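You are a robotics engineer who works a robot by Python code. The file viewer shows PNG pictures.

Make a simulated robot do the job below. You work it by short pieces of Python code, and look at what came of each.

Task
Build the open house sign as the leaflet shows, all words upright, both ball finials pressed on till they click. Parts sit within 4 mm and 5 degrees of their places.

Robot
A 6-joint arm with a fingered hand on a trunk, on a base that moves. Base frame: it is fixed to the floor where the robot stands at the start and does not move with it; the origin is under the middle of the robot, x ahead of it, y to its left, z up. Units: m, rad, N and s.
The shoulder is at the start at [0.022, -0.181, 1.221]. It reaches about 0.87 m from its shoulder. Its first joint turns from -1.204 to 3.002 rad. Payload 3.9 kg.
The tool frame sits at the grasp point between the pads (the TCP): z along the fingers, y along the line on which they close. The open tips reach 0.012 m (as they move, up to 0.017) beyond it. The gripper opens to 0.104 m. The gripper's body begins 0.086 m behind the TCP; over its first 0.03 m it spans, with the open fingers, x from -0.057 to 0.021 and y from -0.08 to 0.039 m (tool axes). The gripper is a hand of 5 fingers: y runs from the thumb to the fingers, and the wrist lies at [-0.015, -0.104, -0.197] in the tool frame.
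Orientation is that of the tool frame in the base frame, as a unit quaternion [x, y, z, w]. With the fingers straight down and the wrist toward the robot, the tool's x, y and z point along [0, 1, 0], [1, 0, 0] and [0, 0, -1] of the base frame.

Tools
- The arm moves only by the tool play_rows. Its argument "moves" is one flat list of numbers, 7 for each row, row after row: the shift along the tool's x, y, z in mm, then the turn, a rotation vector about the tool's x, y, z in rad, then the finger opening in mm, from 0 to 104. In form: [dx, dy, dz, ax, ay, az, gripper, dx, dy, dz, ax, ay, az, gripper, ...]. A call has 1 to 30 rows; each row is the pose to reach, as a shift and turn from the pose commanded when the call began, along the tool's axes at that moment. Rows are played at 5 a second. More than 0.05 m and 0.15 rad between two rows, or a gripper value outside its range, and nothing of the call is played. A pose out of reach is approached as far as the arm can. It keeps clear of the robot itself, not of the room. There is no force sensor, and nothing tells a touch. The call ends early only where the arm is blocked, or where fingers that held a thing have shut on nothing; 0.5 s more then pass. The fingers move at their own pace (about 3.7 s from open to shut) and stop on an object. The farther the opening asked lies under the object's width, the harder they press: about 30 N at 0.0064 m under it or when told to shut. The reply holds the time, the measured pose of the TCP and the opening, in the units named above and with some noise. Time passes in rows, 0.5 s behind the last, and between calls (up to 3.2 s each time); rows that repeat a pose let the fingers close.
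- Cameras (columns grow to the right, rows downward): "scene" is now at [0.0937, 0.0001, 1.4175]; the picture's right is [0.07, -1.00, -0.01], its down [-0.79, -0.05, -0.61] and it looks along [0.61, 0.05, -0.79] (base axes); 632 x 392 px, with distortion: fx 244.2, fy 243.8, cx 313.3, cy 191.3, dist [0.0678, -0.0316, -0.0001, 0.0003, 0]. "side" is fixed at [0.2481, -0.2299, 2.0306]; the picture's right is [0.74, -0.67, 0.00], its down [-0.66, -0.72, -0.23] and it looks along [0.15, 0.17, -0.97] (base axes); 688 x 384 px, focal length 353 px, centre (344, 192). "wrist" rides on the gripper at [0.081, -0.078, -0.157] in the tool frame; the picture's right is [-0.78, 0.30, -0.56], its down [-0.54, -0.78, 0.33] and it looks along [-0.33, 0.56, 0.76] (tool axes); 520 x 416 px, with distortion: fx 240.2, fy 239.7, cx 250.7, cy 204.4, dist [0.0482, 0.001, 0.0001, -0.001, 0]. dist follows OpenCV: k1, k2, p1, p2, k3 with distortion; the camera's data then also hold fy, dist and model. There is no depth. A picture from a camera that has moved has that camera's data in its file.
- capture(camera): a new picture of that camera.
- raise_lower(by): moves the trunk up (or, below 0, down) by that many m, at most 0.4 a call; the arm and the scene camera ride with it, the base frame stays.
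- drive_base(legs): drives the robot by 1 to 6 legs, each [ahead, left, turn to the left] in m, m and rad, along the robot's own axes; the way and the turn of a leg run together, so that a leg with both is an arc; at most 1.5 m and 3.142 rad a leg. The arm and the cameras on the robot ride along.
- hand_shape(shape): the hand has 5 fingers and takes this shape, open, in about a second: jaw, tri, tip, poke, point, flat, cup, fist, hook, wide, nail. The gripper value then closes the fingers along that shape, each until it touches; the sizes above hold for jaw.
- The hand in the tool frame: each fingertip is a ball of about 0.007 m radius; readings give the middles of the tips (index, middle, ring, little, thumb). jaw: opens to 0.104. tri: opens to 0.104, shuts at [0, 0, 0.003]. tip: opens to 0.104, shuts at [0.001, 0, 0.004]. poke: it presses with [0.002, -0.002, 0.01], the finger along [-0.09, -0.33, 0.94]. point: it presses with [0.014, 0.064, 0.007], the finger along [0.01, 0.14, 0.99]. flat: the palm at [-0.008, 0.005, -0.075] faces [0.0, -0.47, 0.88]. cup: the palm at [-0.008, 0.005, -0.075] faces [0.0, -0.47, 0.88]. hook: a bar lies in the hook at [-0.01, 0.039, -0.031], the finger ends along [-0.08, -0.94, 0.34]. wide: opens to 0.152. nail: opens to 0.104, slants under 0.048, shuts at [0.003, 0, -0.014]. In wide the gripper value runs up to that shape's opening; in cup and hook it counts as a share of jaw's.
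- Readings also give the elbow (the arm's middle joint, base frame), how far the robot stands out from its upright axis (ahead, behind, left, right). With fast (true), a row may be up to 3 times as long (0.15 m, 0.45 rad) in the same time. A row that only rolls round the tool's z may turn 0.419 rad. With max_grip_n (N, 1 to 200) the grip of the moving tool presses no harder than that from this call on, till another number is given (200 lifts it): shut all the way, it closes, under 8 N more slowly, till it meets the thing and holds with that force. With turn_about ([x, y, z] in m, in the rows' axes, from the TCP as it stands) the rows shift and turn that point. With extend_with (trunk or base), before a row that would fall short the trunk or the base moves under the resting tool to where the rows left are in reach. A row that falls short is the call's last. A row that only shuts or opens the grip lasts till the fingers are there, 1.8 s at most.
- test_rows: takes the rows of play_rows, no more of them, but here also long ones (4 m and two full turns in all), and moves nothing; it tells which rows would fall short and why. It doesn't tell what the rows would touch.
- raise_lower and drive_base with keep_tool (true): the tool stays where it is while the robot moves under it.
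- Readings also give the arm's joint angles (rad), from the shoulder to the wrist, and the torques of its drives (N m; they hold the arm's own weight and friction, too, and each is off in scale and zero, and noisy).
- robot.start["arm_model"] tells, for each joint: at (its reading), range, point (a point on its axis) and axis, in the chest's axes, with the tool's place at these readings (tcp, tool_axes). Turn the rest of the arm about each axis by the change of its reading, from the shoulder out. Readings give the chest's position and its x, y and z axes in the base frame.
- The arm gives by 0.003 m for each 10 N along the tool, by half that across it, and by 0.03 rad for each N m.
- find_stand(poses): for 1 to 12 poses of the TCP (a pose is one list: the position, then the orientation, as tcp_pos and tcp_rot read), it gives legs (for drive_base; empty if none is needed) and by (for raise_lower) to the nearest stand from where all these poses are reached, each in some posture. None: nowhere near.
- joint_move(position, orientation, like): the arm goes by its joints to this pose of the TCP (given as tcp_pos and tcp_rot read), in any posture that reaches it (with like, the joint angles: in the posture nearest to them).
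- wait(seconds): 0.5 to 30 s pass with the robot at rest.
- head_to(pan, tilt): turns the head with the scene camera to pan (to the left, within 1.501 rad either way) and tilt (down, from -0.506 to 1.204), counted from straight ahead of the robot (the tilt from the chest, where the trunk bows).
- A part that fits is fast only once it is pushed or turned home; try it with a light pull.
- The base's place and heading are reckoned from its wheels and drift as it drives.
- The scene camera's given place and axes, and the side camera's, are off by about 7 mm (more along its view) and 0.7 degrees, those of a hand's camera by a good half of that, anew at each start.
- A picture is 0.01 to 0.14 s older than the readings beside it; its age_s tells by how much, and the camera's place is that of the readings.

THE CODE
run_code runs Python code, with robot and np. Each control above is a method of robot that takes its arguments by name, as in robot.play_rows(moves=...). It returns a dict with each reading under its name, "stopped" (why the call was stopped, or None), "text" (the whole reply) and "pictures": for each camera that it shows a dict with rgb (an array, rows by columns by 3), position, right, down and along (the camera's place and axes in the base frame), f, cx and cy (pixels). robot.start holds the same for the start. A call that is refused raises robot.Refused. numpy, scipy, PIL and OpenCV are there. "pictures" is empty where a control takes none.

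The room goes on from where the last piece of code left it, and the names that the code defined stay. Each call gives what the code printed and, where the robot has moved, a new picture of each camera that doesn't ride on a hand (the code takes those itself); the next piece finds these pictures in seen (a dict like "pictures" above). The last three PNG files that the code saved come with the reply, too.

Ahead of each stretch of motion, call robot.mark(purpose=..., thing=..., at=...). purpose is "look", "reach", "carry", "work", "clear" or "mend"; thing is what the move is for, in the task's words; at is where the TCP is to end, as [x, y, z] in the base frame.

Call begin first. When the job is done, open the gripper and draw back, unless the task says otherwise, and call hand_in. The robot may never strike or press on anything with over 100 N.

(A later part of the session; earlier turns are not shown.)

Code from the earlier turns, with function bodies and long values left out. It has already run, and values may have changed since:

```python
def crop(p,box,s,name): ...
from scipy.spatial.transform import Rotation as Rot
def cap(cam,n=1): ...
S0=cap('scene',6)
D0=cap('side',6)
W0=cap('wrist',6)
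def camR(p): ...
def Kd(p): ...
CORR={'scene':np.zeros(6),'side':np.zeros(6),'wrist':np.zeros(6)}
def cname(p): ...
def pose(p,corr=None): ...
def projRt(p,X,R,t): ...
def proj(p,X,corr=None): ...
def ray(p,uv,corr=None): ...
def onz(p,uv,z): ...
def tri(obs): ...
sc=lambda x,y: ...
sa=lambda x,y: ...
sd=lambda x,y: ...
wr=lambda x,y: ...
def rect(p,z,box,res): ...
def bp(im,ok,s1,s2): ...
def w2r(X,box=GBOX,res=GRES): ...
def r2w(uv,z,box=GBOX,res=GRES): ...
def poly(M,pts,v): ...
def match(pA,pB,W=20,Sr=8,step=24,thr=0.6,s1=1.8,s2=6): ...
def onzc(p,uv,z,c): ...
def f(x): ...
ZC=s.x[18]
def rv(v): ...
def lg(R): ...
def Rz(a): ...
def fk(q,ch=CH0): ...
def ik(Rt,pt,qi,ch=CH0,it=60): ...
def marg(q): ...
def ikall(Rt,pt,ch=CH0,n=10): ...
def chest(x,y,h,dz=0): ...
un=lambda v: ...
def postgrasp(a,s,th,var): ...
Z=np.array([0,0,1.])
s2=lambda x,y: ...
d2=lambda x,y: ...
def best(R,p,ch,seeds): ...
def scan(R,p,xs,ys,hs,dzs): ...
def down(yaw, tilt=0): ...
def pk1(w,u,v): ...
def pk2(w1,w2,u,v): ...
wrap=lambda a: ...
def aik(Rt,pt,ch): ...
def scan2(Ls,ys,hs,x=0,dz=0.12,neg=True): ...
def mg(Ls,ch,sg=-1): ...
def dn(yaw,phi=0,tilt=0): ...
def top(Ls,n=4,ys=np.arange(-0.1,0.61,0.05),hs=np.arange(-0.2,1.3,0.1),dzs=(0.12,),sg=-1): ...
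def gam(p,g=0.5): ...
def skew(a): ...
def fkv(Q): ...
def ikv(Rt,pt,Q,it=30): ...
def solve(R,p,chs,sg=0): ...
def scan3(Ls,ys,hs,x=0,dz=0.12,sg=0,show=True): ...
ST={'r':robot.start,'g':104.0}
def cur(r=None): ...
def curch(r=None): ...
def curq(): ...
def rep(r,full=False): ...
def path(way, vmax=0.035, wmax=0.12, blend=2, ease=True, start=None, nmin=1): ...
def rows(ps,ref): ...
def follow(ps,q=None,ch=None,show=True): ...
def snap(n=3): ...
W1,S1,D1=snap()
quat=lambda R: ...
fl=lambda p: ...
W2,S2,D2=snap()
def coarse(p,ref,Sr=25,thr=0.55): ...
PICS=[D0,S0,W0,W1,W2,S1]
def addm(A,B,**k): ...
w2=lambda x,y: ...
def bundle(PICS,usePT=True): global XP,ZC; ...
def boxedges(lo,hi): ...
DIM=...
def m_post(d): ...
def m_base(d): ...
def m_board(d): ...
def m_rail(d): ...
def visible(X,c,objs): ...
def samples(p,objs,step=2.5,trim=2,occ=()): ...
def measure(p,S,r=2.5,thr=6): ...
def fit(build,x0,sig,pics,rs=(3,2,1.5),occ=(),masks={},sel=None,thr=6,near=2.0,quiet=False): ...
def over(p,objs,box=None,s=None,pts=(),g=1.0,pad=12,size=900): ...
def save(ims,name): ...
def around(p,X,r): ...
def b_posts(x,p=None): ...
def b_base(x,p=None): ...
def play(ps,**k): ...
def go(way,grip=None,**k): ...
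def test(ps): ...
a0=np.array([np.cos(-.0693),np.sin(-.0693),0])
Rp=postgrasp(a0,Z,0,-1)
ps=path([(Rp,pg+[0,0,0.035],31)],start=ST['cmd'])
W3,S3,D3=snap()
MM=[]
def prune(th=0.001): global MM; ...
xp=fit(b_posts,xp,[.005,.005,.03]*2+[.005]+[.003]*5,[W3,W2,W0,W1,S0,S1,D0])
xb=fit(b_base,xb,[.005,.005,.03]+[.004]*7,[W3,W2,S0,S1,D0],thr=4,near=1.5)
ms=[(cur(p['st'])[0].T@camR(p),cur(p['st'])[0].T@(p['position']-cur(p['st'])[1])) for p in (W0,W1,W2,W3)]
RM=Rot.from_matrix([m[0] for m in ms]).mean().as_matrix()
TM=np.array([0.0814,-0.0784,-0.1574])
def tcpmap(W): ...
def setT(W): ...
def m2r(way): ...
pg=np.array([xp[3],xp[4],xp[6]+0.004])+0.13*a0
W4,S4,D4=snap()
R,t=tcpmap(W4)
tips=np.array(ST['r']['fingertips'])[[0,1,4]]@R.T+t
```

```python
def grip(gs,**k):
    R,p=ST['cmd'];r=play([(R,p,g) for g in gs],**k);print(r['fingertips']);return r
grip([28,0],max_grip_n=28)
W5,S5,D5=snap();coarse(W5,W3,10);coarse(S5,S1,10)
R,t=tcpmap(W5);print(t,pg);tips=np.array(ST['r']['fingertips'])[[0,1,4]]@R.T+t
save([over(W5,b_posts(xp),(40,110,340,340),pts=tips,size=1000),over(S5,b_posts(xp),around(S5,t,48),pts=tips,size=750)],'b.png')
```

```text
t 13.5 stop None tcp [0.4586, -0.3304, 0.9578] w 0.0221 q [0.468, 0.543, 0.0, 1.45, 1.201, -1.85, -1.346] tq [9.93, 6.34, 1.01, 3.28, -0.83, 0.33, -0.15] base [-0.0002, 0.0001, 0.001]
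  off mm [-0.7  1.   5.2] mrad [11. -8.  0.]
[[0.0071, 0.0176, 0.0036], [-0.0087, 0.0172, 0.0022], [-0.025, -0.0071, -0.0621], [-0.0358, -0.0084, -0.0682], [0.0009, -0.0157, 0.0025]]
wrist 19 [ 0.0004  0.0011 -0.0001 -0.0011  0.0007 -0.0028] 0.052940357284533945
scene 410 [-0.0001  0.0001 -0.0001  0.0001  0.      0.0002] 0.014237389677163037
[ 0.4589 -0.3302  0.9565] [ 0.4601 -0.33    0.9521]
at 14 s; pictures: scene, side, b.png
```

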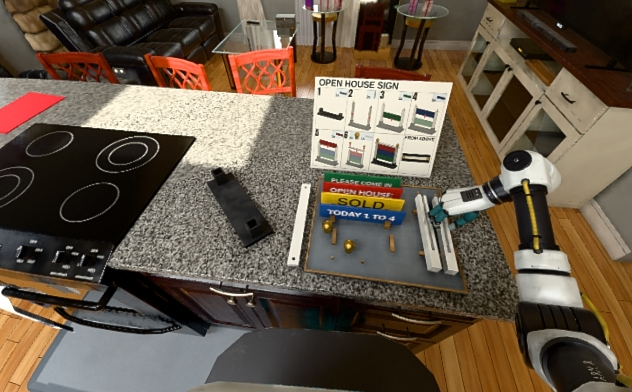

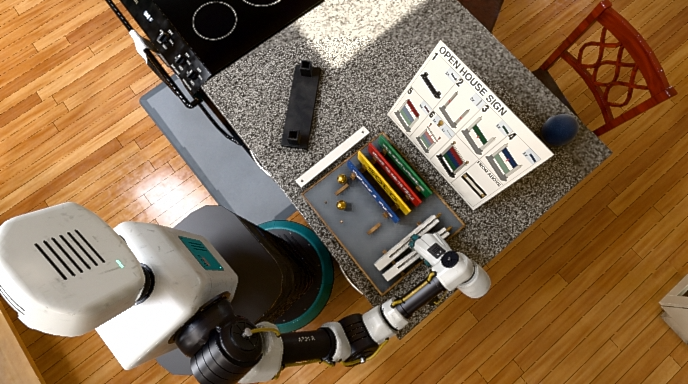

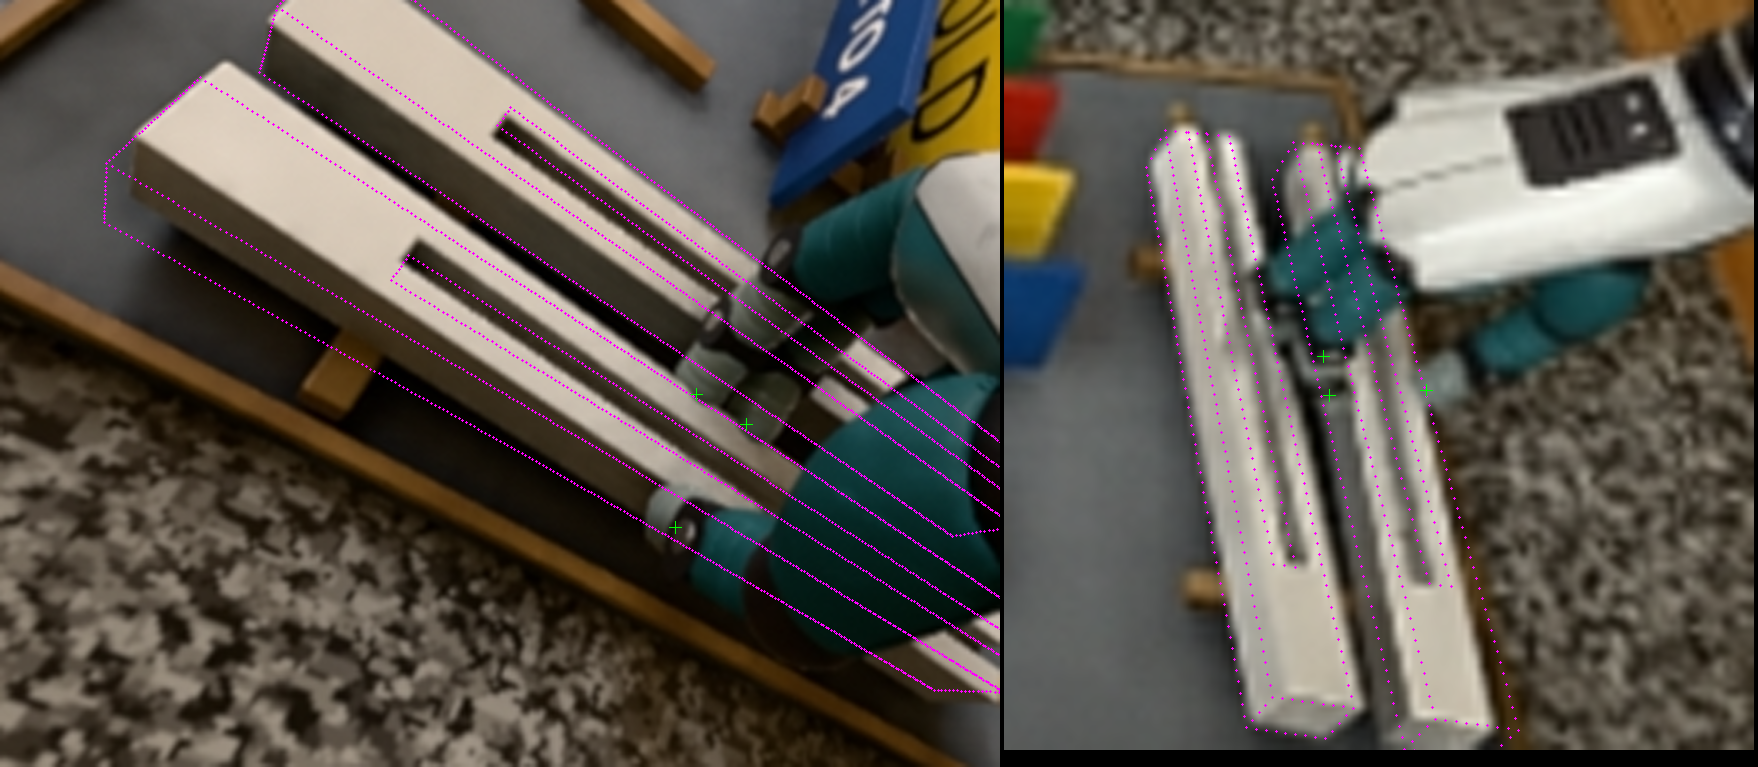

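```python
CH0=(np.eye(3),np.array([-0.028,-0.004,1.347]))
def socks(xb):
    u=np.array([np.cos(xb[2]),np.sin(xb[2]),0]);c=np.array([xb[0],xb[1],ZC+0.06]);return c-0.125*u,c+0.125*u,u
sN,sF,uS=socks(xb);print(sN,sF)
RN=postgrasp(Z,uS,0,-1)
for x in (0.0,-0.02):
    scan3([(RN,sN+[0,0,z]) for z in (0.08,0.2)],[0.45,0.5,0.55,0.6],[-0.2,-0.1,0,0.1],x=x,dz=0,sg=-1)
m,qN=solve(RN,sN+[0,0,0.21],[chest(-0.01,0.54,-0.08)],-1);qN=qN[0];print(m,qN)
RL=rv([0,-0.2,0])@Rp;pL=pg+[0,0,0.10]
qL,e=ik(RL,pL,curq(),chest(0,0,0));print(qL,e)
for f in np.linspace(0,1,11):
    R,p,pts,_=fk(qL+(qN-qL)*f,chest(0,0,0));print(round(f,1),p.round(3),'bottom',(p+0.13*R[:,0]).round(3),'top',(p-0.125*R[:,0]).round(3),'cam',(p+R@TM).round(3),'z',R[:,2].round(2))
RN0,pN0=fk(qN,chest(0,0,0))[:2]
follow(path([(Rp,pg+[0,0,0.04],0),(RL,pL,0),(RN0,pN0,0)],start=ST['cmd']))
```

```text
[0.421  0.1997 0.9783] [0.6136 0.3591 0.9783]
     h  -0.20 -0.10  0.00  0.10
y  0.45    -   0.03  0.04  0.01
y  0.50  0.03  0.12  0.10  0.06
y  0.55  0.12  0.19  0.16  0.11
y  0.60  0.22  0.26  0.22  0.15
[ 0.58 -0.07  0.    0.83 -1.6  -1.75  0.16] [ 0.64 -0.08  0.    1.13 -1.66 -1.73 -0.2 ]
     h  -0.20 -0.10  0.00  0.10
y  0.45    -   0.03  0.02  0.00
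y  0.50    -   0.11  0.09  0.06
y  0.55  0.05  0.18  0.16  0.12
y  0.60  0.06  0.23  0.22  0.16
[ 0.67 -0.07  0.    0.68 -1.58 -1.76  0.22] [ 0.7  -0.08  0.    1.02 -1.65 -1.74 -0.15]
[0.2063] [ 0.6644 -0.1771  0.      1.1061 -1.7576 -1.8008 -0.2102]
[ 0.3936  0.7627  0.      1.7721  1.4407 -1.7113 -1.1973] 2.562356761891847e-05
0.0 [ 0.46  -0.33   1.052] bottom [ 0.333 -0.321  1.026] top [ 0.582 -0.339  1.077] cam [ 0.344 -0.403  1.189] z [ 0.2   0.   -0.98]
0.1 [ 0.481 -0.369  1.026] bottom [ 0.358 -0.333  1.003] top [ 0.599 -0.403  1.049] cam [ 0.359 -0.391  1.176] z [ 0.13 -0.19 -0.97]
0.2 [ 0.49  -0.402  1.008] bottom [ 0.377 -0.342  0.983] top [ 0.598 -0.461  1.032] cam [ 0.376 -0.374  1.162] z [ 0.02 -0.35 -0.94]
0.3 [ 0.489 -0.429  0.997] bottom [ 0.392 -0.348  0.966] top [ 0.583 -0.506  1.027] cam [ 0.395 -0.352  1.149] z [-0.11 -0.48 -0.87]
0.4 [ 0.483 -0.445  0.997] bottom [ 0.403 -0.351  0.954] top [ 0.559 -0.535  1.037] cam [ 0.415 -0.328  1.135] z [-0.26 -0.57 -0.78]
0.5 [ 0.473 -0.451  1.006] bottom [ 0.412 -0.352  0.948] top [ 0.532 -0.546  1.062] cam [ 0.435 -0.3    1.122] z [-0.39 -0.63 -0.67]
0.6 [ 0.464 -0.446  1.027] bottom [ 0.419 -0.351  0.95 ] top [ 0.507 -0.537  1.1  ] cam [ 0.454 -0.272  1.11 ] z [-0.51 -0.67 -0.54]
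0.7 [ 0.457 -0.429  1.057] bottom [ 0.426 -0.347  0.961] top [ 0.487 -0.508  1.149] cam [ 0.472 -0.241  1.102] z [-0.6  -0.69 -0.4 ]
0.8 [ 0.454 -0.4    1.095] bottom [ 0.434 -0.339  0.982] top [ 0.473 -0.458  1.204] cam [ 0.488 -0.209  1.098] z [-0.66 -0.7  -0.26]
0.9 [ 0.454 -0.359  1.14 ] bottom [ 0.444 -0.326  1.014] top [ 0.464 -0.39   1.261] cam [ 0.503 -0.176  1.099] z [-0.7  -0.7  -0.12]
1.0 [ 0.457 -0.305  1.188] bottom [ 0.457 -0.305  1.058] top [ 0.457 -0.305  1.313] cam [ 0.515 -0.139  1.107] z [-0.72 -0.7  -0.  ]
[ 0.46  -0.331  0.968] [ 0.48  0.55  0.    1.45  1.2  -1.87 -1.33] e 0.0001 m 0.14 dq 0.02
[ 0.46  -0.33   0.995] [ 0.47  0.59  0.    1.55  1.27 -1.86 -1.27] e 0.0000 m 0.14 dq 0.09
[ 0.46  -0.33   1.027] [ 0.44  0.67  0.    1.67  1.35 -1.81 -1.22] e 0.0000 m 0.20 dq 0.13
[ 0.46  -0.329  1.05 ] [ 0.39  0.73  0.    1.79  1.37 -1.72 -1.16] e 0.0000 m 0.28 dq 0.12
[ 0.46  -0.328  1.06 ] [ 0.36  0.75  0.    1.9   1.29 -1.68 -1.06] e 0.0001 m 0.32 dq 0.10
[ 0.46  -0.327  1.067] [ 0.34  0.71  0.    1.98  1.15 -1.69 -0.97] e 0.0001 m 0.31 dq 0.14
[ 0.46  -0.326  1.073] [ 0.34  0.65  0.    2.05  0.98 -1.75 -0.91] e 0.0001 m 0.26 dq 0.16
[ 0.459 -0.325  1.079] [ 0.35  0.55  0.    2.1   0.79 -1.82 -0.88] e 0.0002 m 0.18 dq 0.19
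[ 0.459 -0.324  1.086] [ 0.37  0.42  0.    2.13  0.56 -1.91 -0.91] e 0.0001 m 0.10 dq 0.23
[ 0.459 -0.323  1.092] [ 0.39  0.28  0.    2.13  0.31 -1.96 -0.98] e 0.0001 m 0.05 dq 0.25
[ 0.459 -0.321  1.098] [ 0.42  0.15  0.    2.11  0.05 -1.96 -1.07] e 0.0001 m 0.05 dq 0.26
[ 0.459 -0.32   1.105] [ 0.43  0.04  0.    2.08 -0.18 -1.92 -1.13] e 0.0000 m 0.09 dq 0.23
[ 0.459 -0.319  1.111] [ 0.44 -0.05  0.    2.04 -0.39 -1.85 -1.17] e 0.0000 m 0.16 dq 0.21
[ 0.459 -0.318  1.117] [ 0.44 -0.13  0.    1.99 -0.58 -1.77 -1.17] e 0.0000 m 0.24 dq 0.18
[ 0.458 -0.317  1.124] [ 0.44 -0.2   0.    1.94 -0.74 -1.69 -1.13] e 0.0000 m 0.21 dq 0.16
[ 0.458 -0.316  1.13 ] [ 0.44 -0.24  0.    1.88 -0.89 -1.61 -1.07] e 0.0000 m 0.16 dq 0.15
[ 0.458 -0.314  1.136] [ 0.44 -0.27  0.    1.82 -1.03 -1.56 -0.99] e 0.0000 m 0.13 dq 0.14
[ 0.458 -0.313  1.143] [ 0.45 -0.29  0.    1.75 -1.16 -1.52 -0.89] e 0.0000 m 0.11 dq 0.13
[ 0.458 -0.312  1.149] [ 0.46 -0.29  0.    1.67 -1.27 -1.51 -0.79] e 0.0000 m 0.11 dq 0.12
[ 0.458 -0.311  1.155] [ 0.48 -0.29  0.    1.59 -1.38 -1.52 -0.68] e 0.0000 m 0.11 dq 0.11
[ 0.457 -0.31   1.161] [ 0.51 -0.27  0.    1.5  -1.48 -1.55 -0.58] e 0.0000 m 0.13 dq 0.10
[ 0.457 -0.309  1.168] [ 0.54 -0.26  0.    1.41 -1.56 -1.59 -0.48] e 0.0000 m 0.15 dq 0.10
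[ 0.457 -0.307  1.174] [ 0.57 -0.23  0.    1.32 -1.63 -1.64 -0.39] e 0.0000 m 0.17 dq 0.09
[ 0.457 -0.306  1.18 ] [ 0.61 -0.21  0.    1.22 -1.69 -1.71 -0.3 ] e 0.0000 m 0.19 dq 0.10
[ 0.457 -0.305  1.185] [ 0.65 -0.19  0.    1.14 -1.74 -1.77 -0.24] e 0.0000 m 0.21 dq 0.08
[ 0.457 -0.305  1.188] [ 0.67 -0.18  0.    1.09 -1.76 -1.8  -0.2 ] e 0.0000 m 0.20 dq 0.05
rows 26 max err 0.0002 min margin 0.05 max dq 0.26 [ 0.67 -0.18  0.    1.09 -1.76 -1.8  -0.2 ]
at 14 s; pictures: none, as the robot has not moved
```

```python
robot.mark(purpose='carry',thing='first post',at=fl(sN+[0,0,0.085]))
ps=path(m2r([(Rp,pg+[0,-0.002,0.035],0),(RL,pL,0)]),start=ST['cmd'],vmax=0.016)
play(ps);print(ST['r']['fingertips'])
W6,S6,D6=snap();coarse(W6,W2,10);coarse(S6,S1,10)
D6['fit']=D0['fit']
def b6(model,R0,t0,pivot=np.zeros(3)):
    def b(x,p=None):
        R=rv(x[3:6])@R0;return [(model,R,t0+x[:3]+R0@pivot-R@pivot)]
    return b
R,t=tcpmap(W6)
Rin=np.array([[0,0,-1.],[0,-1,0],[-1,0,0]]).T;Rin=Rz(0.045)@Rin;print(np.linalg.det(Rin))
tin=np.array([0,0,0.008])-0.13*Rin[:,2]
b=b6(m_post(DIM),R@Rin,t+R@tin,np.array([0,0,.13]))
x=fit(b,np.zeros(6),[.003]*3+[.05]*3,[W6,S6,D6],rs=(6,4,3,2,1.5));print(x)
save([over(W6,b(x),(40,110,340,340),size=1000),over(S6,b(x),around(S6,t,55),size=750)],'b.png')
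```

```text
t 15.7 stop None tcp [0.4598, -0.3301, 1.0528] w 0.0215 q [0.403, 0.752, 0.0, 1.784, 1.426, -1.726, -1.18] tq [13.04, 9.72, 1.05, 4.22, 0.1, 0.59, -0.1] base [-0.0002, 0.0001, 0.001]
  off mm [0.3 0.7 0.2] mrad [ 3. -1. -2.]
[[0.0071, 0.0176, 0.0036], [-0.0099, 0.017, 0.0026], [-0.025, -0.0039, -0.0655], [-0.038, -0.0043, -0.0711], [0.0009, -0.0157, 0.0025]]
wrist 51 [ 0.0008 -0.     -0.0005  0.0006 -0.0001 -0.    ] 0.06625230508510072
scene 402 [-0.0003 -0.     -0.0002  0.0003 -0.0001  0.0002] 0.012755590913130277
1.0
wrist 389 res 0.12; scene 152 res 0.23; side 78 res 0.24; sd [0.06 0.05 0.09 2.1  1.24 0.79]
[ 0.0011  0.0014 -0.0013 -0.0204  0.0245 -0.0036]
at 16 s; pictures: scene, side, b.png
```

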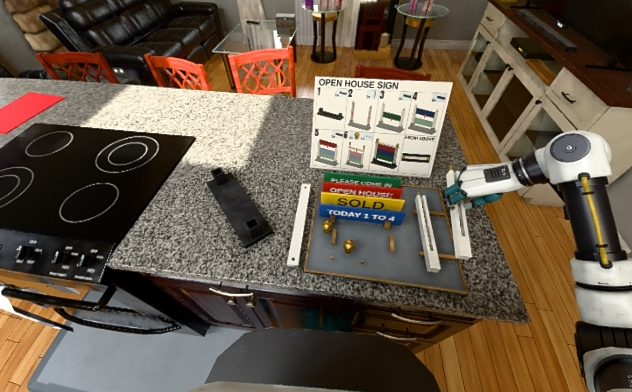

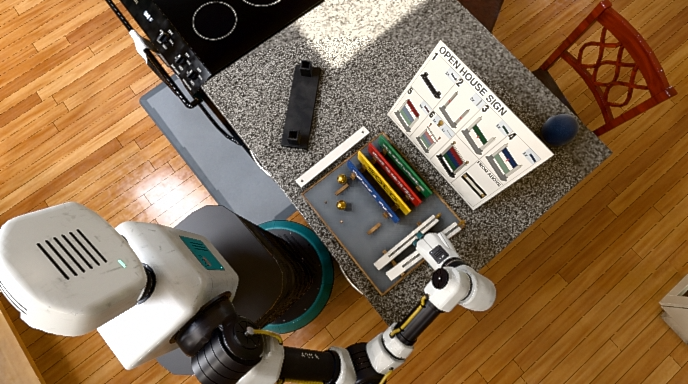

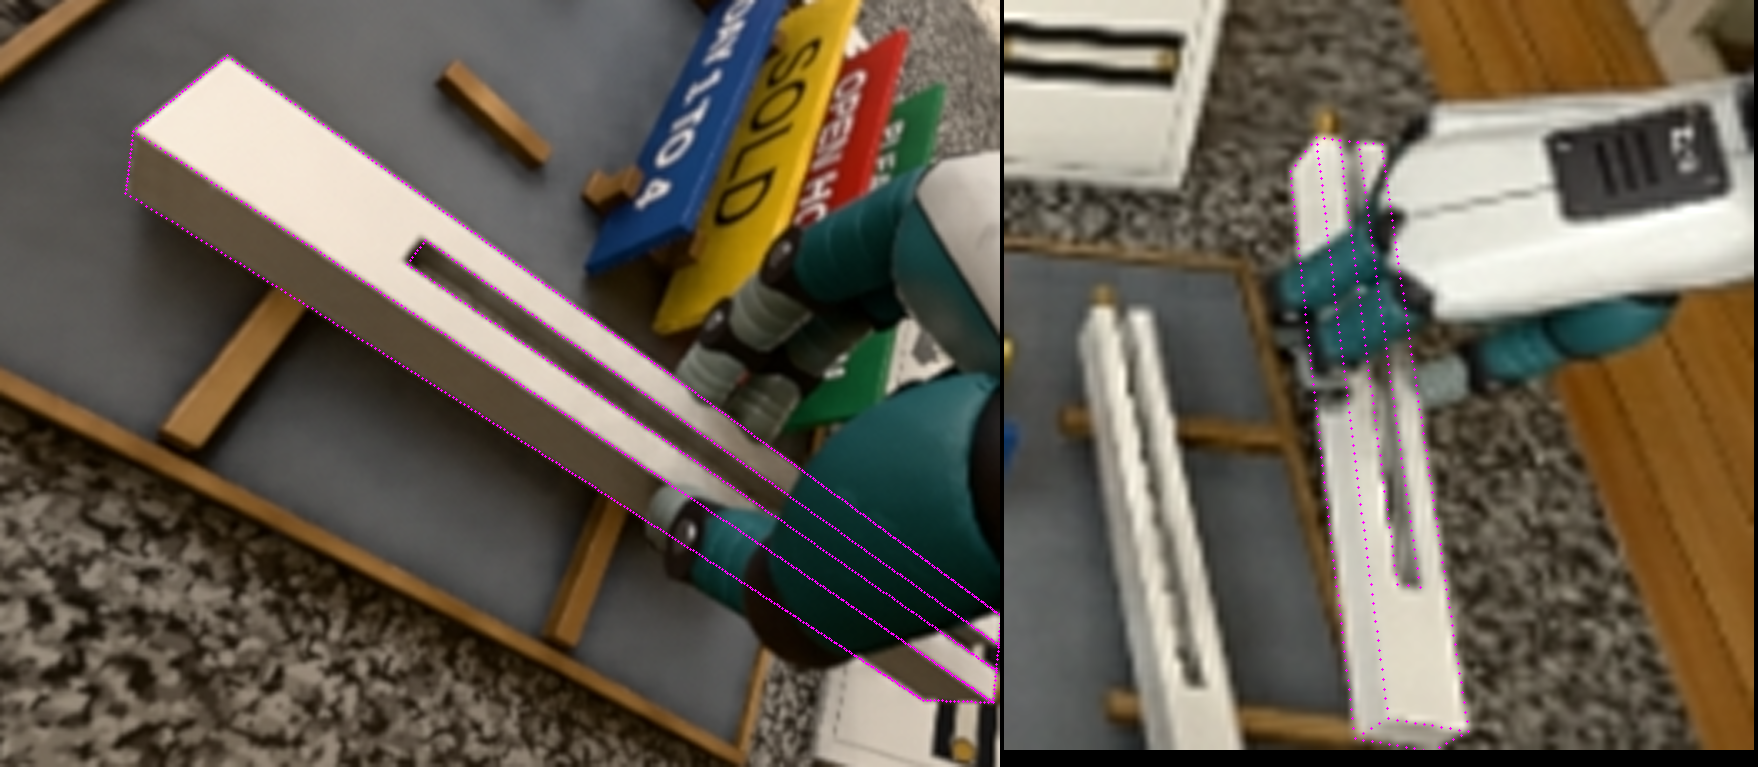

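```python
def inhand(W,obj):
    R,t=tcpmap(W);ST['in']=(R.T@obj[1],R.T@(obj[2]-t));return ST['in']
def toolfor(Ro,to):
    Ri,ti=ST['in'];R=Ro@Ri.T;return R,np.array(to,float)-R@ti
print(inhand(W6,b(x)[0]));setT(W6)
RoN=Rz(xb[2])
standN=(-0.02,0.55,-0.07)
def atstand(R,p,frm,to):
    # the same pose on the robot, moved from stand frm to stand to
    Q=Rz(to[2]-frm[2]);return Q@R,Q@(np.array(p)-[frm[0],frm[1],0])+[to[0],to[1],0]
RN,pN=toolfor(RoN,sN+[0,0,0.06])
for dz in (0.06,0,-0.046): print(solve(*toolfor(RoN,sN+[0,0,dz]),[chest(*standN)],-1))
RN0,pN0=atstand(RN,pN,standN,(0,0,0))
Rc=ST['cmd'][0];Rmid=Rc@rv(0.4*lg(Rc.T@RN0))
ps=path([(Rmid,[0.47,-0.36,1.10],0),(RN0,pN0,0)],start=ST['cmd'],blend=8)
follow(ps,show=False);print(np.array([p+R@ST['in'][1] for R,p,g in ps])[::3]);test(ps)
```

```text
(array([[-0.023 ,  0.0441, -0.9988],
       [ 0.0224, -0.9988, -0.0446],
       [-0.9995, -0.0234,  0.0219]]), array([0.1291, 0.0073, 0.0066]))
tcp in map [ 0.46   -0.3296  1.0517] cmd-map mm [-0.5 -1.1  0.9] mrad [-0.1  2.1  3. ]
(array([0.2094]), array([[ 0.6815, -0.1609,  0.    ,  1.0083, -1.7117, -1.7977, -0.1738]]))
(array([0.1963]), array([[ 0.6501, -0.1546,  0.    ,  0.8643, -1.6679, -1.8109,  0.0059]]))
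(array([0.188]), array([[ 0.6547, -0.1491,  0.    ,  0.7057, -1.625 , -1.8191,  0.1645]]))
rows 23 max err 0.0001 min margin 0.09 max dq 0.24 [ 0.68 -0.16  0.    1.01 -1.72 -1.8  -0.17]
[[ 0.3365 -0.3126  1.0214]
 [ 0.3499 -0.3024  1.0222]
 [ 0.3694 -0.2963  1.0203]
 [ 0.3917 -0.2923  1.0172]
 [ 0.4144 -0.2912  1.0154]
 [ 0.435  -0.2937  1.017 ]
 [ 0.4521 -0.303   1.0238]
 [ 0.4631 -0.3162  1.0359]]
would fall short: row 16, 17, 18, 19, 20, 21, 22, 23 (row 16: the arm would meet the robot's body; short by 0.004 m and 0.07 rad; another posture of the arm reaches the last pose; with extend_with the robot looks for a place from which the rows are in reach)
fingertips at the last pose, as now bent (base frame): [[0.48, -0.326, 1.16], [0.48, -0.325, 1.177], [0.515, -0.262, 1.191], [0.519, -0.258, 1.203], [0.458, -0.302, 1.167]]
at 16 s; pictures: scene, side
```

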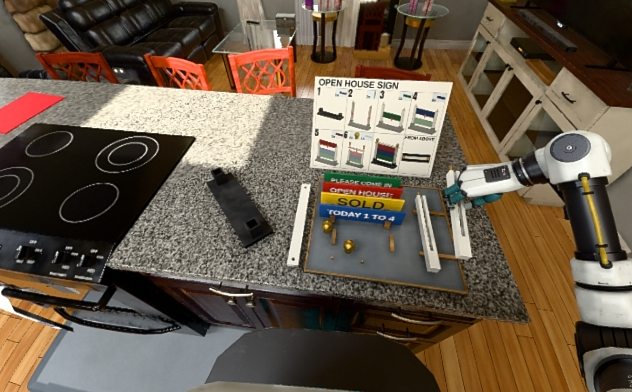

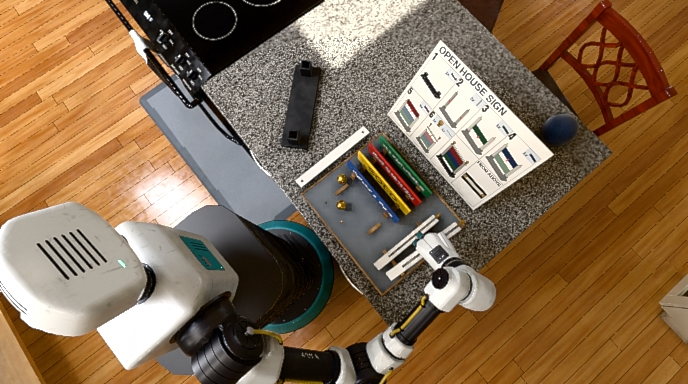

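```python
q=curq()
for i,(R,p,g) in enumerate(ps):
    q,e=ik(R,p,q,curch())
    if i>11: print(i+1,q.round(2))
def jpath(qs,Rend,pend,g,dq=0.16,ch=None):
    # smooth joint path through qs, pinned to the commanded start and the wanted end
    from scipy.interpolate import PchipInterpolator
    ch=ch or curch();qs=np.array(qs);S=np.r_[0,np.cumsum(np.abs(np.diff(qs,axis=0)).max(1))];sp=PchipInterpolator(S/S[-1],qs)
    Ra,pa=fk(qs[0],ch)[:2];Rb,pb=fk(qs[-1],ch)[:2];ea=(lg(ST['cmd'][0]@Ra.T),ST['cmd'][1]-pa);eb=(lg(Rend@Rb.T),pend-pb);out=[]
    for f in np.linspace(0,1,41)[1:]:
        R,p=fk(sp(f),ch)[:2];out.append((rv(ea[0]*(1-f)+eb[0]*f)@R,p+ea[1]*(1-f)+eb[1]*f,ST['g']+(g-ST['g'])*f))
    return out
for st in ((-0.02,0.55,-0.07),(-0.02,0.58,-0.03),(-0.03,0.62,-0.05),(-0.03,0.62,0.02),(-0.03,0.68,-0.05)):
    R1,p1=atstand(RN,pN,st,(0,0,0));m,qN=solve(R1,p1,[curch()],-1);qN=qN[0]
    qm=(curq()+qN)/2+[0.17,0,0,0.1,0,0.03,0]
    ps=path(jpath([curq(),qm,qN],R1,p1,0),start=ST['cmd'],wmax=0.13)
    print(st,qN.round(2),len(ps),min((p+R@ST['in'][1])[2] for R,p,g in ps));ex=[(R1,p1-[0,0,d],0) for d in (0.04,0.08,0.11)];follow(ps+ex,show=False)
    print(robot.test_rows(moves=rows(ps+ex,ST['cmd']))['text'].split('\n')[0])
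```

```text
13 [ 0.45 -0.12  0.    1.85 -0.77 -1.64 -1.06]
14 [ 0.45 -0.17  0.    1.79 -0.92 -1.58 -0.99]
15 [ 0.46 -0.2   0.    1.71 -1.06 -1.54 -0.9 ]
16 [ 0.47 -0.22  0.    1.63 -1.19 -1.52 -0.79]
17 [ 0.49 -0.22  0.    1.55 -1.31 -1.52 -0.69]
18 [ 0.51 -0.22  0.    1.46 -1.41 -1.54 -0.58]
19 [ 0.54 -0.21  0.    1.36 -1.5  -1.58 -0.47]
20 [ 0.58 -0.2   0.    1.26 -1.58 -1.64 -0.38]
21 [ 0.62 -0.19  0.    1.15 -1.65 -1.7  -0.28]
22 [ 0.66 -0.17  0.    1.06 -1.69 -1.76 -0.21]
23 [ 0.68 -0.16  0.    1.01 -1.72 -1.8  -0.17]
(-0.02, 0.55, -0.07) [ 0.68 -0.16  0.    1.01 -1.72 -1.8  -0.17] 22 1.0112773343813988
rows 25 max err 0.0001 min margin 0.19 max dq 0.16 [ 0.66 -0.15  0.    0.69 -1.62 -1.82  0.18]
every row is in reach
(-0.02, 0.58, -0.03) [ 0.66 -0.06  0.    1.06 -1.64 -1.78 -0.2 ] 22 1.0196713947610083
rows 25 max err 0.0001 min margin 0.22 max dq 0.16 [ 0.63 -0.06  0.    0.76 -1.57 -1.79  0.15]
every row is in reach
(-0.03, 0.62, -0.05) [ 0.71 -0.01  0.    0.97 -1.59 -1.74 -0.16] 23 1.0175913205201021
rows 26 max err 0.0001 min margin 0.27 max dq 0.15 [ 0.69 -0.01  0.    0.65 -1.53 -1.73  0.19]
every row is in reach
(-0.03, 0.62, 0.02) [ 0.67  0.07  0.    1.05 -1.53 -1.77 -0.2 ] 23 1.0222190989518447
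rows 26 max err 0.0001 min margin 0.24 max dq 0.15 [ 0.63  0.05  0.    0.75 -1.48 -1.76  0.15]
every row is in reach
(-0.03, 0.68, -0.05) [ 0.73  0.1   0.    0.94 -1.49 -1.67 -0.14] 23 1.0208812634491824
rows 26 max err 0.0001 min margin 0.29 max dq 0.15 [ 0.72  0.09  0.    0.59 -1.47 -1.65  0.21]
every row is in reach
at 16 s; pictures: scene, side
```

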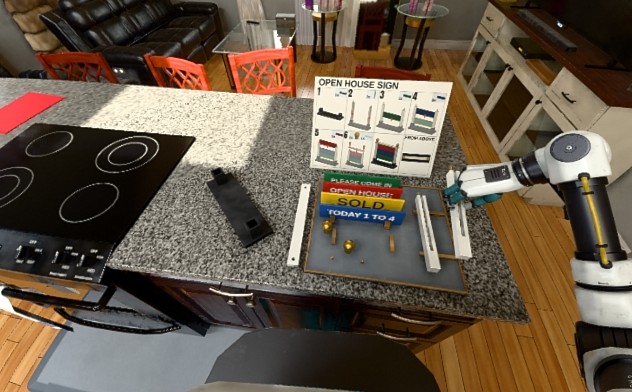

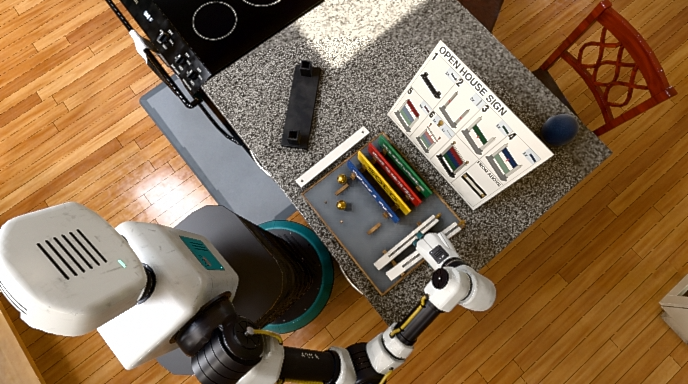

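```python
standN=(-0.025,0.575,-0.03)
R1,p1=atstand(RN,pN,standN,(0,0,0));m,qN=solve(R1,p1,[curch()],-1);qN=qN[0]
qm=(curq()+qN)/2+[0.19,0,0,0.1,0,0.03,0]
play(path(jpath([curq(),qm,qN],R1,p1,0),start=ST['cmd'],wmax=0.13))
W7,S7,D7=snap();D7['fit']=D0['fit']
coarse(W7,D0,12);coarse(S7,S1,10)
for uv in ((680,565),(600,582),(500,582),(400,572),(300,555)): print(onz(*s2(*uv),0.3),onz(*s2(*uv),0.4))
crop(W7,(0,0,520,416),2,'a.png')
```

```text
t 21.3 stop None tcp [0.4628, -0.354, 1.1684] w 0.0209 q [0.681, -0.075, 0.0, 1.038, -1.649, -1.787, -0.195] tq [17.46, -0.2, 1.04, 6.41, -1.33, 0.26, -0.1] base [-0.0002, 0.0001, 0.001]
  off mm [-0.1  0.2  0.9] mrad [ 5. -1.  4.]
Traceback (most recent call last):
  File "code26", line 7, in <module>
    coarse(W7,D0,12);coarse(S7,S1,10)
    ~~~~~~^^^^^^^^^^
  File "code15", line 6, in coarse
    X=onz(ref,ua,ZC);R,t=pose(p)
  File "code3", line 27, in onz
    t,v=ray(p,uv);
        ~~~^^^^^^
  File "code3", line 23, in ray
    n=cv2.undistortPointsIter(np.array(uv,float).reshape(-1,1,2),K,d,None,None,(3,50,1e-9)).reshape(-1,2)
      ~~~~~~~~~~~~~~~~~~~~~~~^^^^^^^^^^^^^^^^^^^^^^^^^^^^^^^^^^^^^^^^^^^^^^^^^^^^^^^^^^^^^^
cv2.error: OpenCV(4.12.0) /io/opencv/modules/calib3d/src/undistort.dispatch.cpp:347: error: (-215:Assertion failed) CV_IS_MAT(_src) && CV_IS_MAT(_dst) && (_src->rows == 1 || _src->cols == 1) && (_dst->rows == 1 || _dst->cols == 1) && _src->cols + _src->rows - 1 == _dst->rows + _dst->cols - 1 && (CV_MAT_TYPE(_src->type) == CV_32FC2 || CV_MAT_TYPE(_src->type) == CV_64FC2) && (CV_MAT_TYPE(_dst->type) == CV_32FC2 || CV_MAT_TYPE(_dst->type) == CV_64FC2) in function 'cvUndistortPointsInternal'
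at 21 s; pictures: scene, side
```

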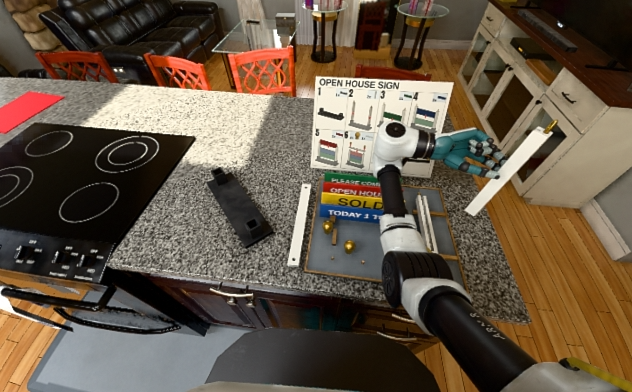

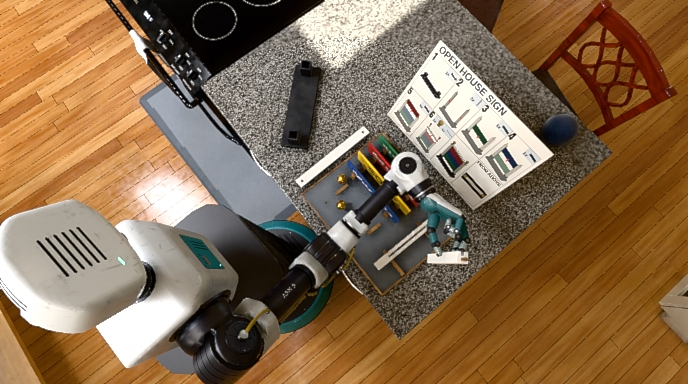

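```python
coarse(S7,S1,10)
for uv in ((680,565),(600,582),(500,582),(400,572),(300,555)): print(onz(*s2(*uv),0.3),onz(*s2(*uv),0.4))
def held(W,model,pivot):
    R,t=tcpmap(W);return b6(model,R@ST['in'][0],t+R@ST['in'][1],np.array(pivot,float))
b=held(W7,m_post(DIM),[0,0,0])
for ps_ in ([W7],[S7,D7],[W7,S7,D7]):
    x=fit(b,np.zeros(6),[.005]*3+[.05]*3,ps_,rs=(4,3,2,1.5));print(x,lg(b(x)[0][1]))
save([over(W7,b(x),(0,0,520,416),s=2)],'a.png');save([over(S7,b(x),size=700),over(D7,b(x),size=700)],'b.png')
print(fk(curq(),curch())[2])
```

```text
scene 399 [-0.0005  0.0003 -0.0004  0.0008  0.0003  0.0001] 0.022068616509656636
[0.2892 0.6243 0.3   ] [0.2707 0.5687 0.4   ]
[0.2698 0.6985 0.3   ] [0.253  0.6363 0.4   ]
[0.2647 0.8    0.3   ] [0.2483 0.7287 0.4   ]
[0.2682 0.9074 0.3   ] [0.2515 0.8266 0.4   ]
[0.2775 1.0214 0.3   ] [0.26   0.9303 0.4   ]
wrist 381 res 0.13; sd [0.19 0.44 0.12 2.58 1.16 2.34]
[-0.0019  0.0036 -0.0003  0.0321  0.0123 -0.0165] [ 0.0373 -0.0029  0.7067]
scene 55 res 0.07; side 25 res 0.24; sd [ 0.61  0.54  0.46  2.65  3.16 25.43]
[-0.0053  0.0059  0.0032  0.0416  0.0106  0.0027] [ 0.0459 -0.0079  0.7259]
wrist 374 res 0.15; scene 51 res 0.14; side 25 res 0.52; sd [0.12 0.25 0.08 1.6  0.74 2.36]
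[-0.0021  0.0033 -0.0006  0.042   0.0083 -0.0191] [ 0.0453 -0.0102  0.7041]
[[ 0.0121 -0.1088  1.3486]
 [ 0.0121 -0.1785  1.3488]
 [ 0.2426 -0.1543  1.1106]
 [ 0.3427 -0.1487  1.0953]
 [ 0.5374 -0.1398  1.1865]
 [ 0.5275 -0.1939  1.1859]]
at 21 s; pictures: a.png, b.png
```

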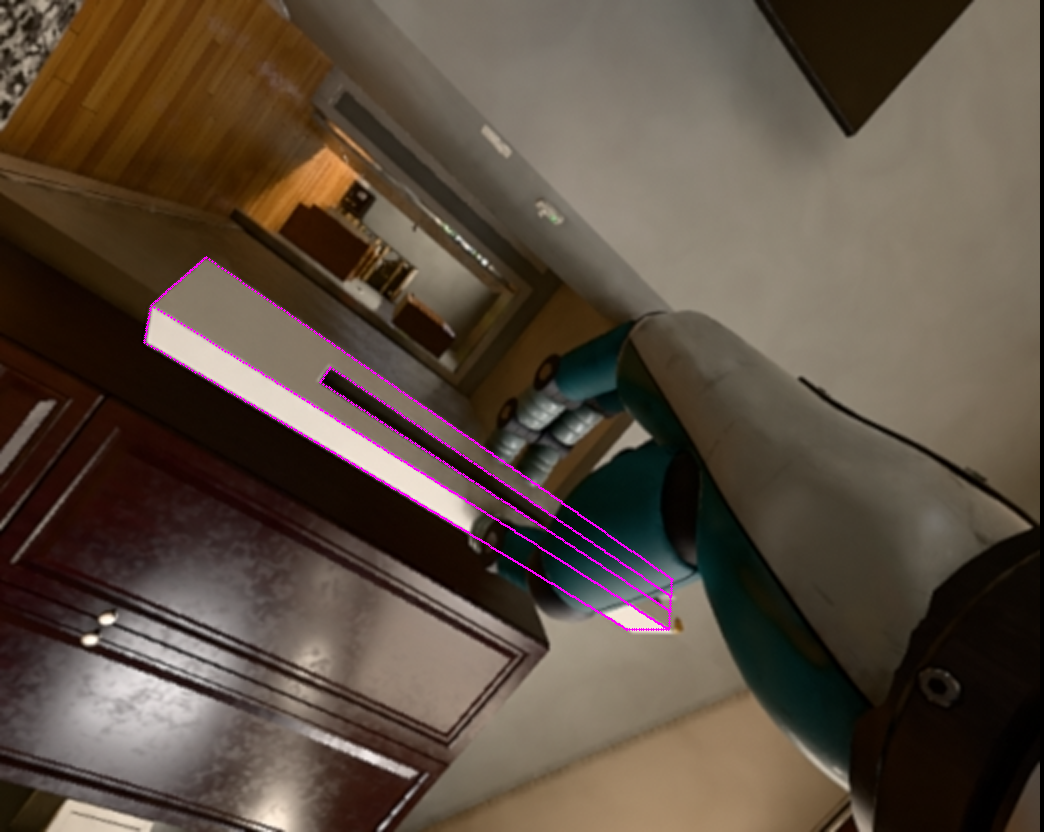

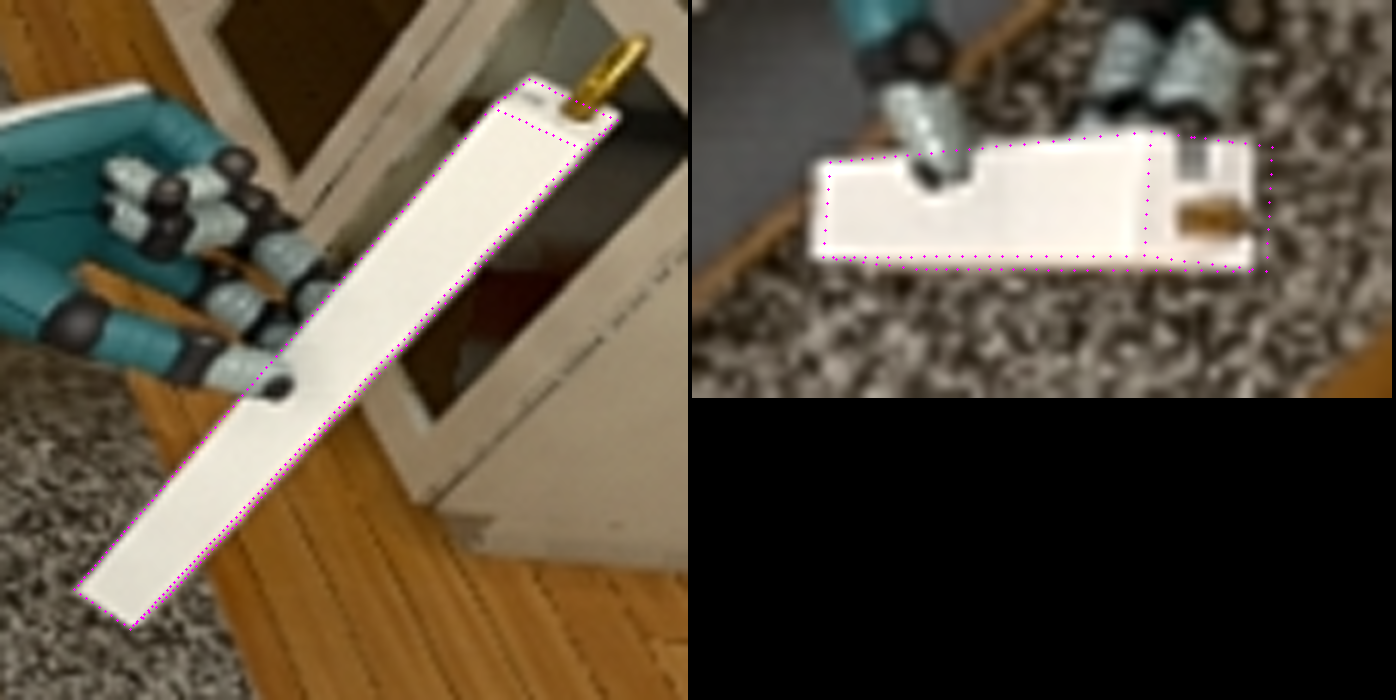

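```python
def stand(): return np.array(ST['r']['robot x, y, heading'],float)
def leg(frm,to):
    d=Rz(-frm[2])[:2,:2]@(np.array(to[:2])-frm[:2]);w=to[2]-frm[2]
    V=np.eye(2) if abs(w)<1e-4 else np.array([[np.sin(w),-(1-np.cos(w))],[1-np.cos(w),np.sin(w)]])/w
    return fl(list(np.linalg.solve(V,d))+[w])
def drive(*tos):
    a=stand();legs=[];f=a
    for to in tos: legs.append(leg(np.array(f),to));f=to
    r=robot.drive_base(legs=legs);rep(r)
    if r['stopped']: print(r['text'])
    ST['cmd']=atstand(*ST['cmd'],a,stand());print('cmd-meas',(ST['cmd'][1]-cur()[1])*1000)
x=fit(b,np.zeros(6),[.005]*3+[.05]*3,[W7],rs=(4,3,2,1.5));inhand(W7,b(x)[0])
drive(standN)
W8,S8,D8=snap();D8['fit']=D0['fit']
coarse(S8,D0,30);coarse(S8,S0,8)
crop(W8,(0,0,520,416),2,'a.png')
```

```text
wrist 381 res 0.13; sd [0.19 0.44 0.12 2.58 1.16 2.34]
t 25.5 stop None tcp [0.4257, 0.187, 1.1711] w 0.0199 q [0.812, -0.07, 0.0, 0.716, -1.604, -1.796, -0.037] tq [20.29, -0.15, 1.04, 5.99, -1.29, 0.03, -0.02] base [-0.0177, 0.5584, -0.042]
cmd-meas [ 4.065  -2.5035 -3.6052]
scene 201 [-0.0049  0.0121  0.0009 -0.0002 -0.0063 -0.0064] 0.04009896448081918
scene 220 [ 0.0001  0.0001 -0.0004  0.0002  0.0002 -0.    ] 0.037513448013527295
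at 25 s; pictures: scene, side, a.png
```

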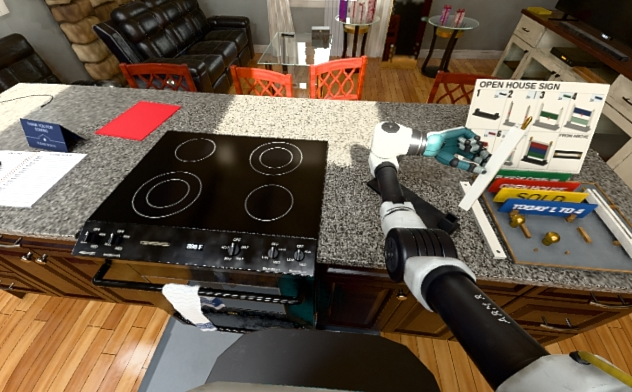

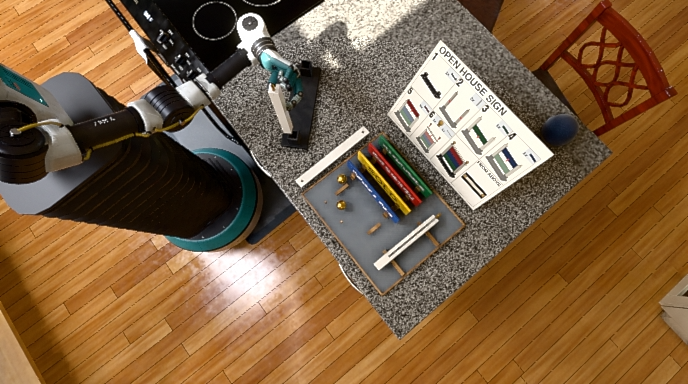

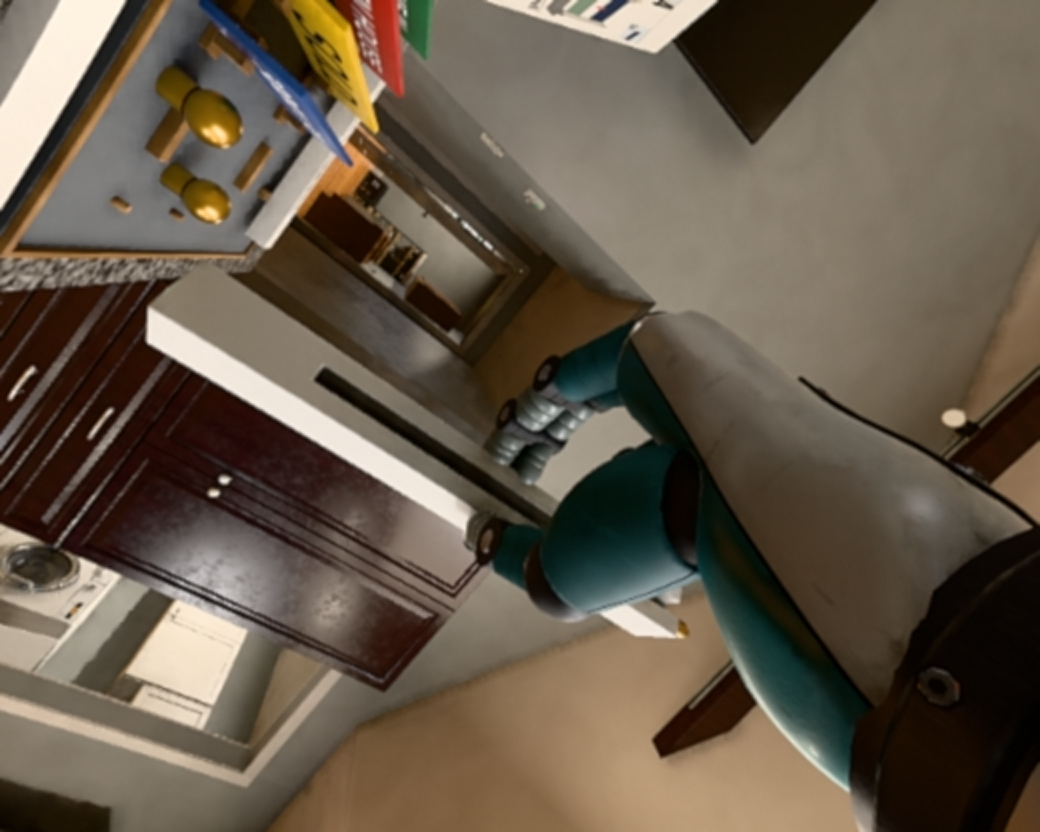

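```python
print(ST['r']['text'])
def shiftW(W,S):
    # first guess of the hand camera from the scene camera's fit
    Rn,tn=pose(S,CORR['scene']);R,t=S['fit'];Q=Rz(lg(R@Rn.T)[2]);Rw,tw=pose(W,CORR['wrist']);W['fit']=(Q@Rw,Q@(tw-tn)+t)
shiftW(W8,S8)
b=held(W8,m_post(DIM),[0,0,0])
for ps_ in ([W8],[S8,D8]):
    x=fit(b,np.zeros(6),[.005]*3+[.05]*3,ps_,rs=(5,4,3,2,1.5));print(x,lg(b(x)[0][1]@RoN.T),b(x)[0][2]-sN)
    if len(ps_)==1: xw=x;save([over(W8,b(x),(50,100,370,340),s=3)],'a.png')
save([over(S8,b(x)+b_base(xb),size=800),over(D8,b(x)+b_base(xb),size=800)],'b.png')
print(ST['in']);oe=b(x)[0];print(inhand(W8,b(xw)[0]))
```

```text
clock: 25.5
tcp_pos: [0.4257, 0.187, 1.1711]
tcp_rot: [-0.651, -0.26, 0.674, -0.234]
grip_width: 0.0199
shape: tri
fingertips: [[0.0082, 0.018, 0.0039], [-0.0067, 0.0169, 0.0017], [-0.025, -0.0039, -0.0655], [-0.038, -0.0043, -0.0711], [0.0019, -0.0164, 0.0017]]
joint angles: [0.812, -0.07, 0.0, 0.716, -1.604, -1.796, -0.037]
joint torques: [20.29, -0.15, 1.04, 5.99, -1.29, 0.03, -0.02]
elbow: [0.2446, 0.3879, 1.1457]
trunk travel left (down, up): [-0.451, 0.006]
robot x, y, heading: [-0.0177, 0.5584, -0.042]
stands out: [0.575, 0.293, 0.284, 0.385]
chest position: [-0.097, 0.5596, 1.3524]
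chest axes: [[0.9986, -0.0396, 0.0341], [0.0395, 0.9992, 0.0016], [-0.0342, -0.0002, 0.9994]]
head pan, tilt: [0.07, 0.866]
wrist 400 res 0.14; sd [0.22 0.48 0.15 2.84 1.38 2.32]
[-0.002  -0.0039 -0.0012 -0.0335  0.0137  0.0237] [0.0012 0.0207 0.0134] [-0.007  -0.0049  0.0626]
scene 48 res 0.23; side 64 res 0.12; sd [ 0.34  0.48  0.46  2.72  2.24 16.51]
[-0.0052 -0.0033  0.0056 -0.0254  0.01    0.0151] [0.0094 0.0169 0.0049] [-0.0102 -0.0043  0.0694]
(array([[-0.0354,  0.0116, -0.9993],
       [ 0.0386, -0.9992, -0.0129],
       [-0.9986, -0.0391,  0.035 ]]), array([0.1296, 0.0033, 0.0055]))
(array([[-0.0025,  0.029 , -0.9996],
       [ 0.0164, -0.9994, -0.029 ],
       [-0.9999, -0.0164,  0.002 ]]), array([0.1309, 0.005 , 0.0096]))
at 25 s; pictures: a.png, b.png
```

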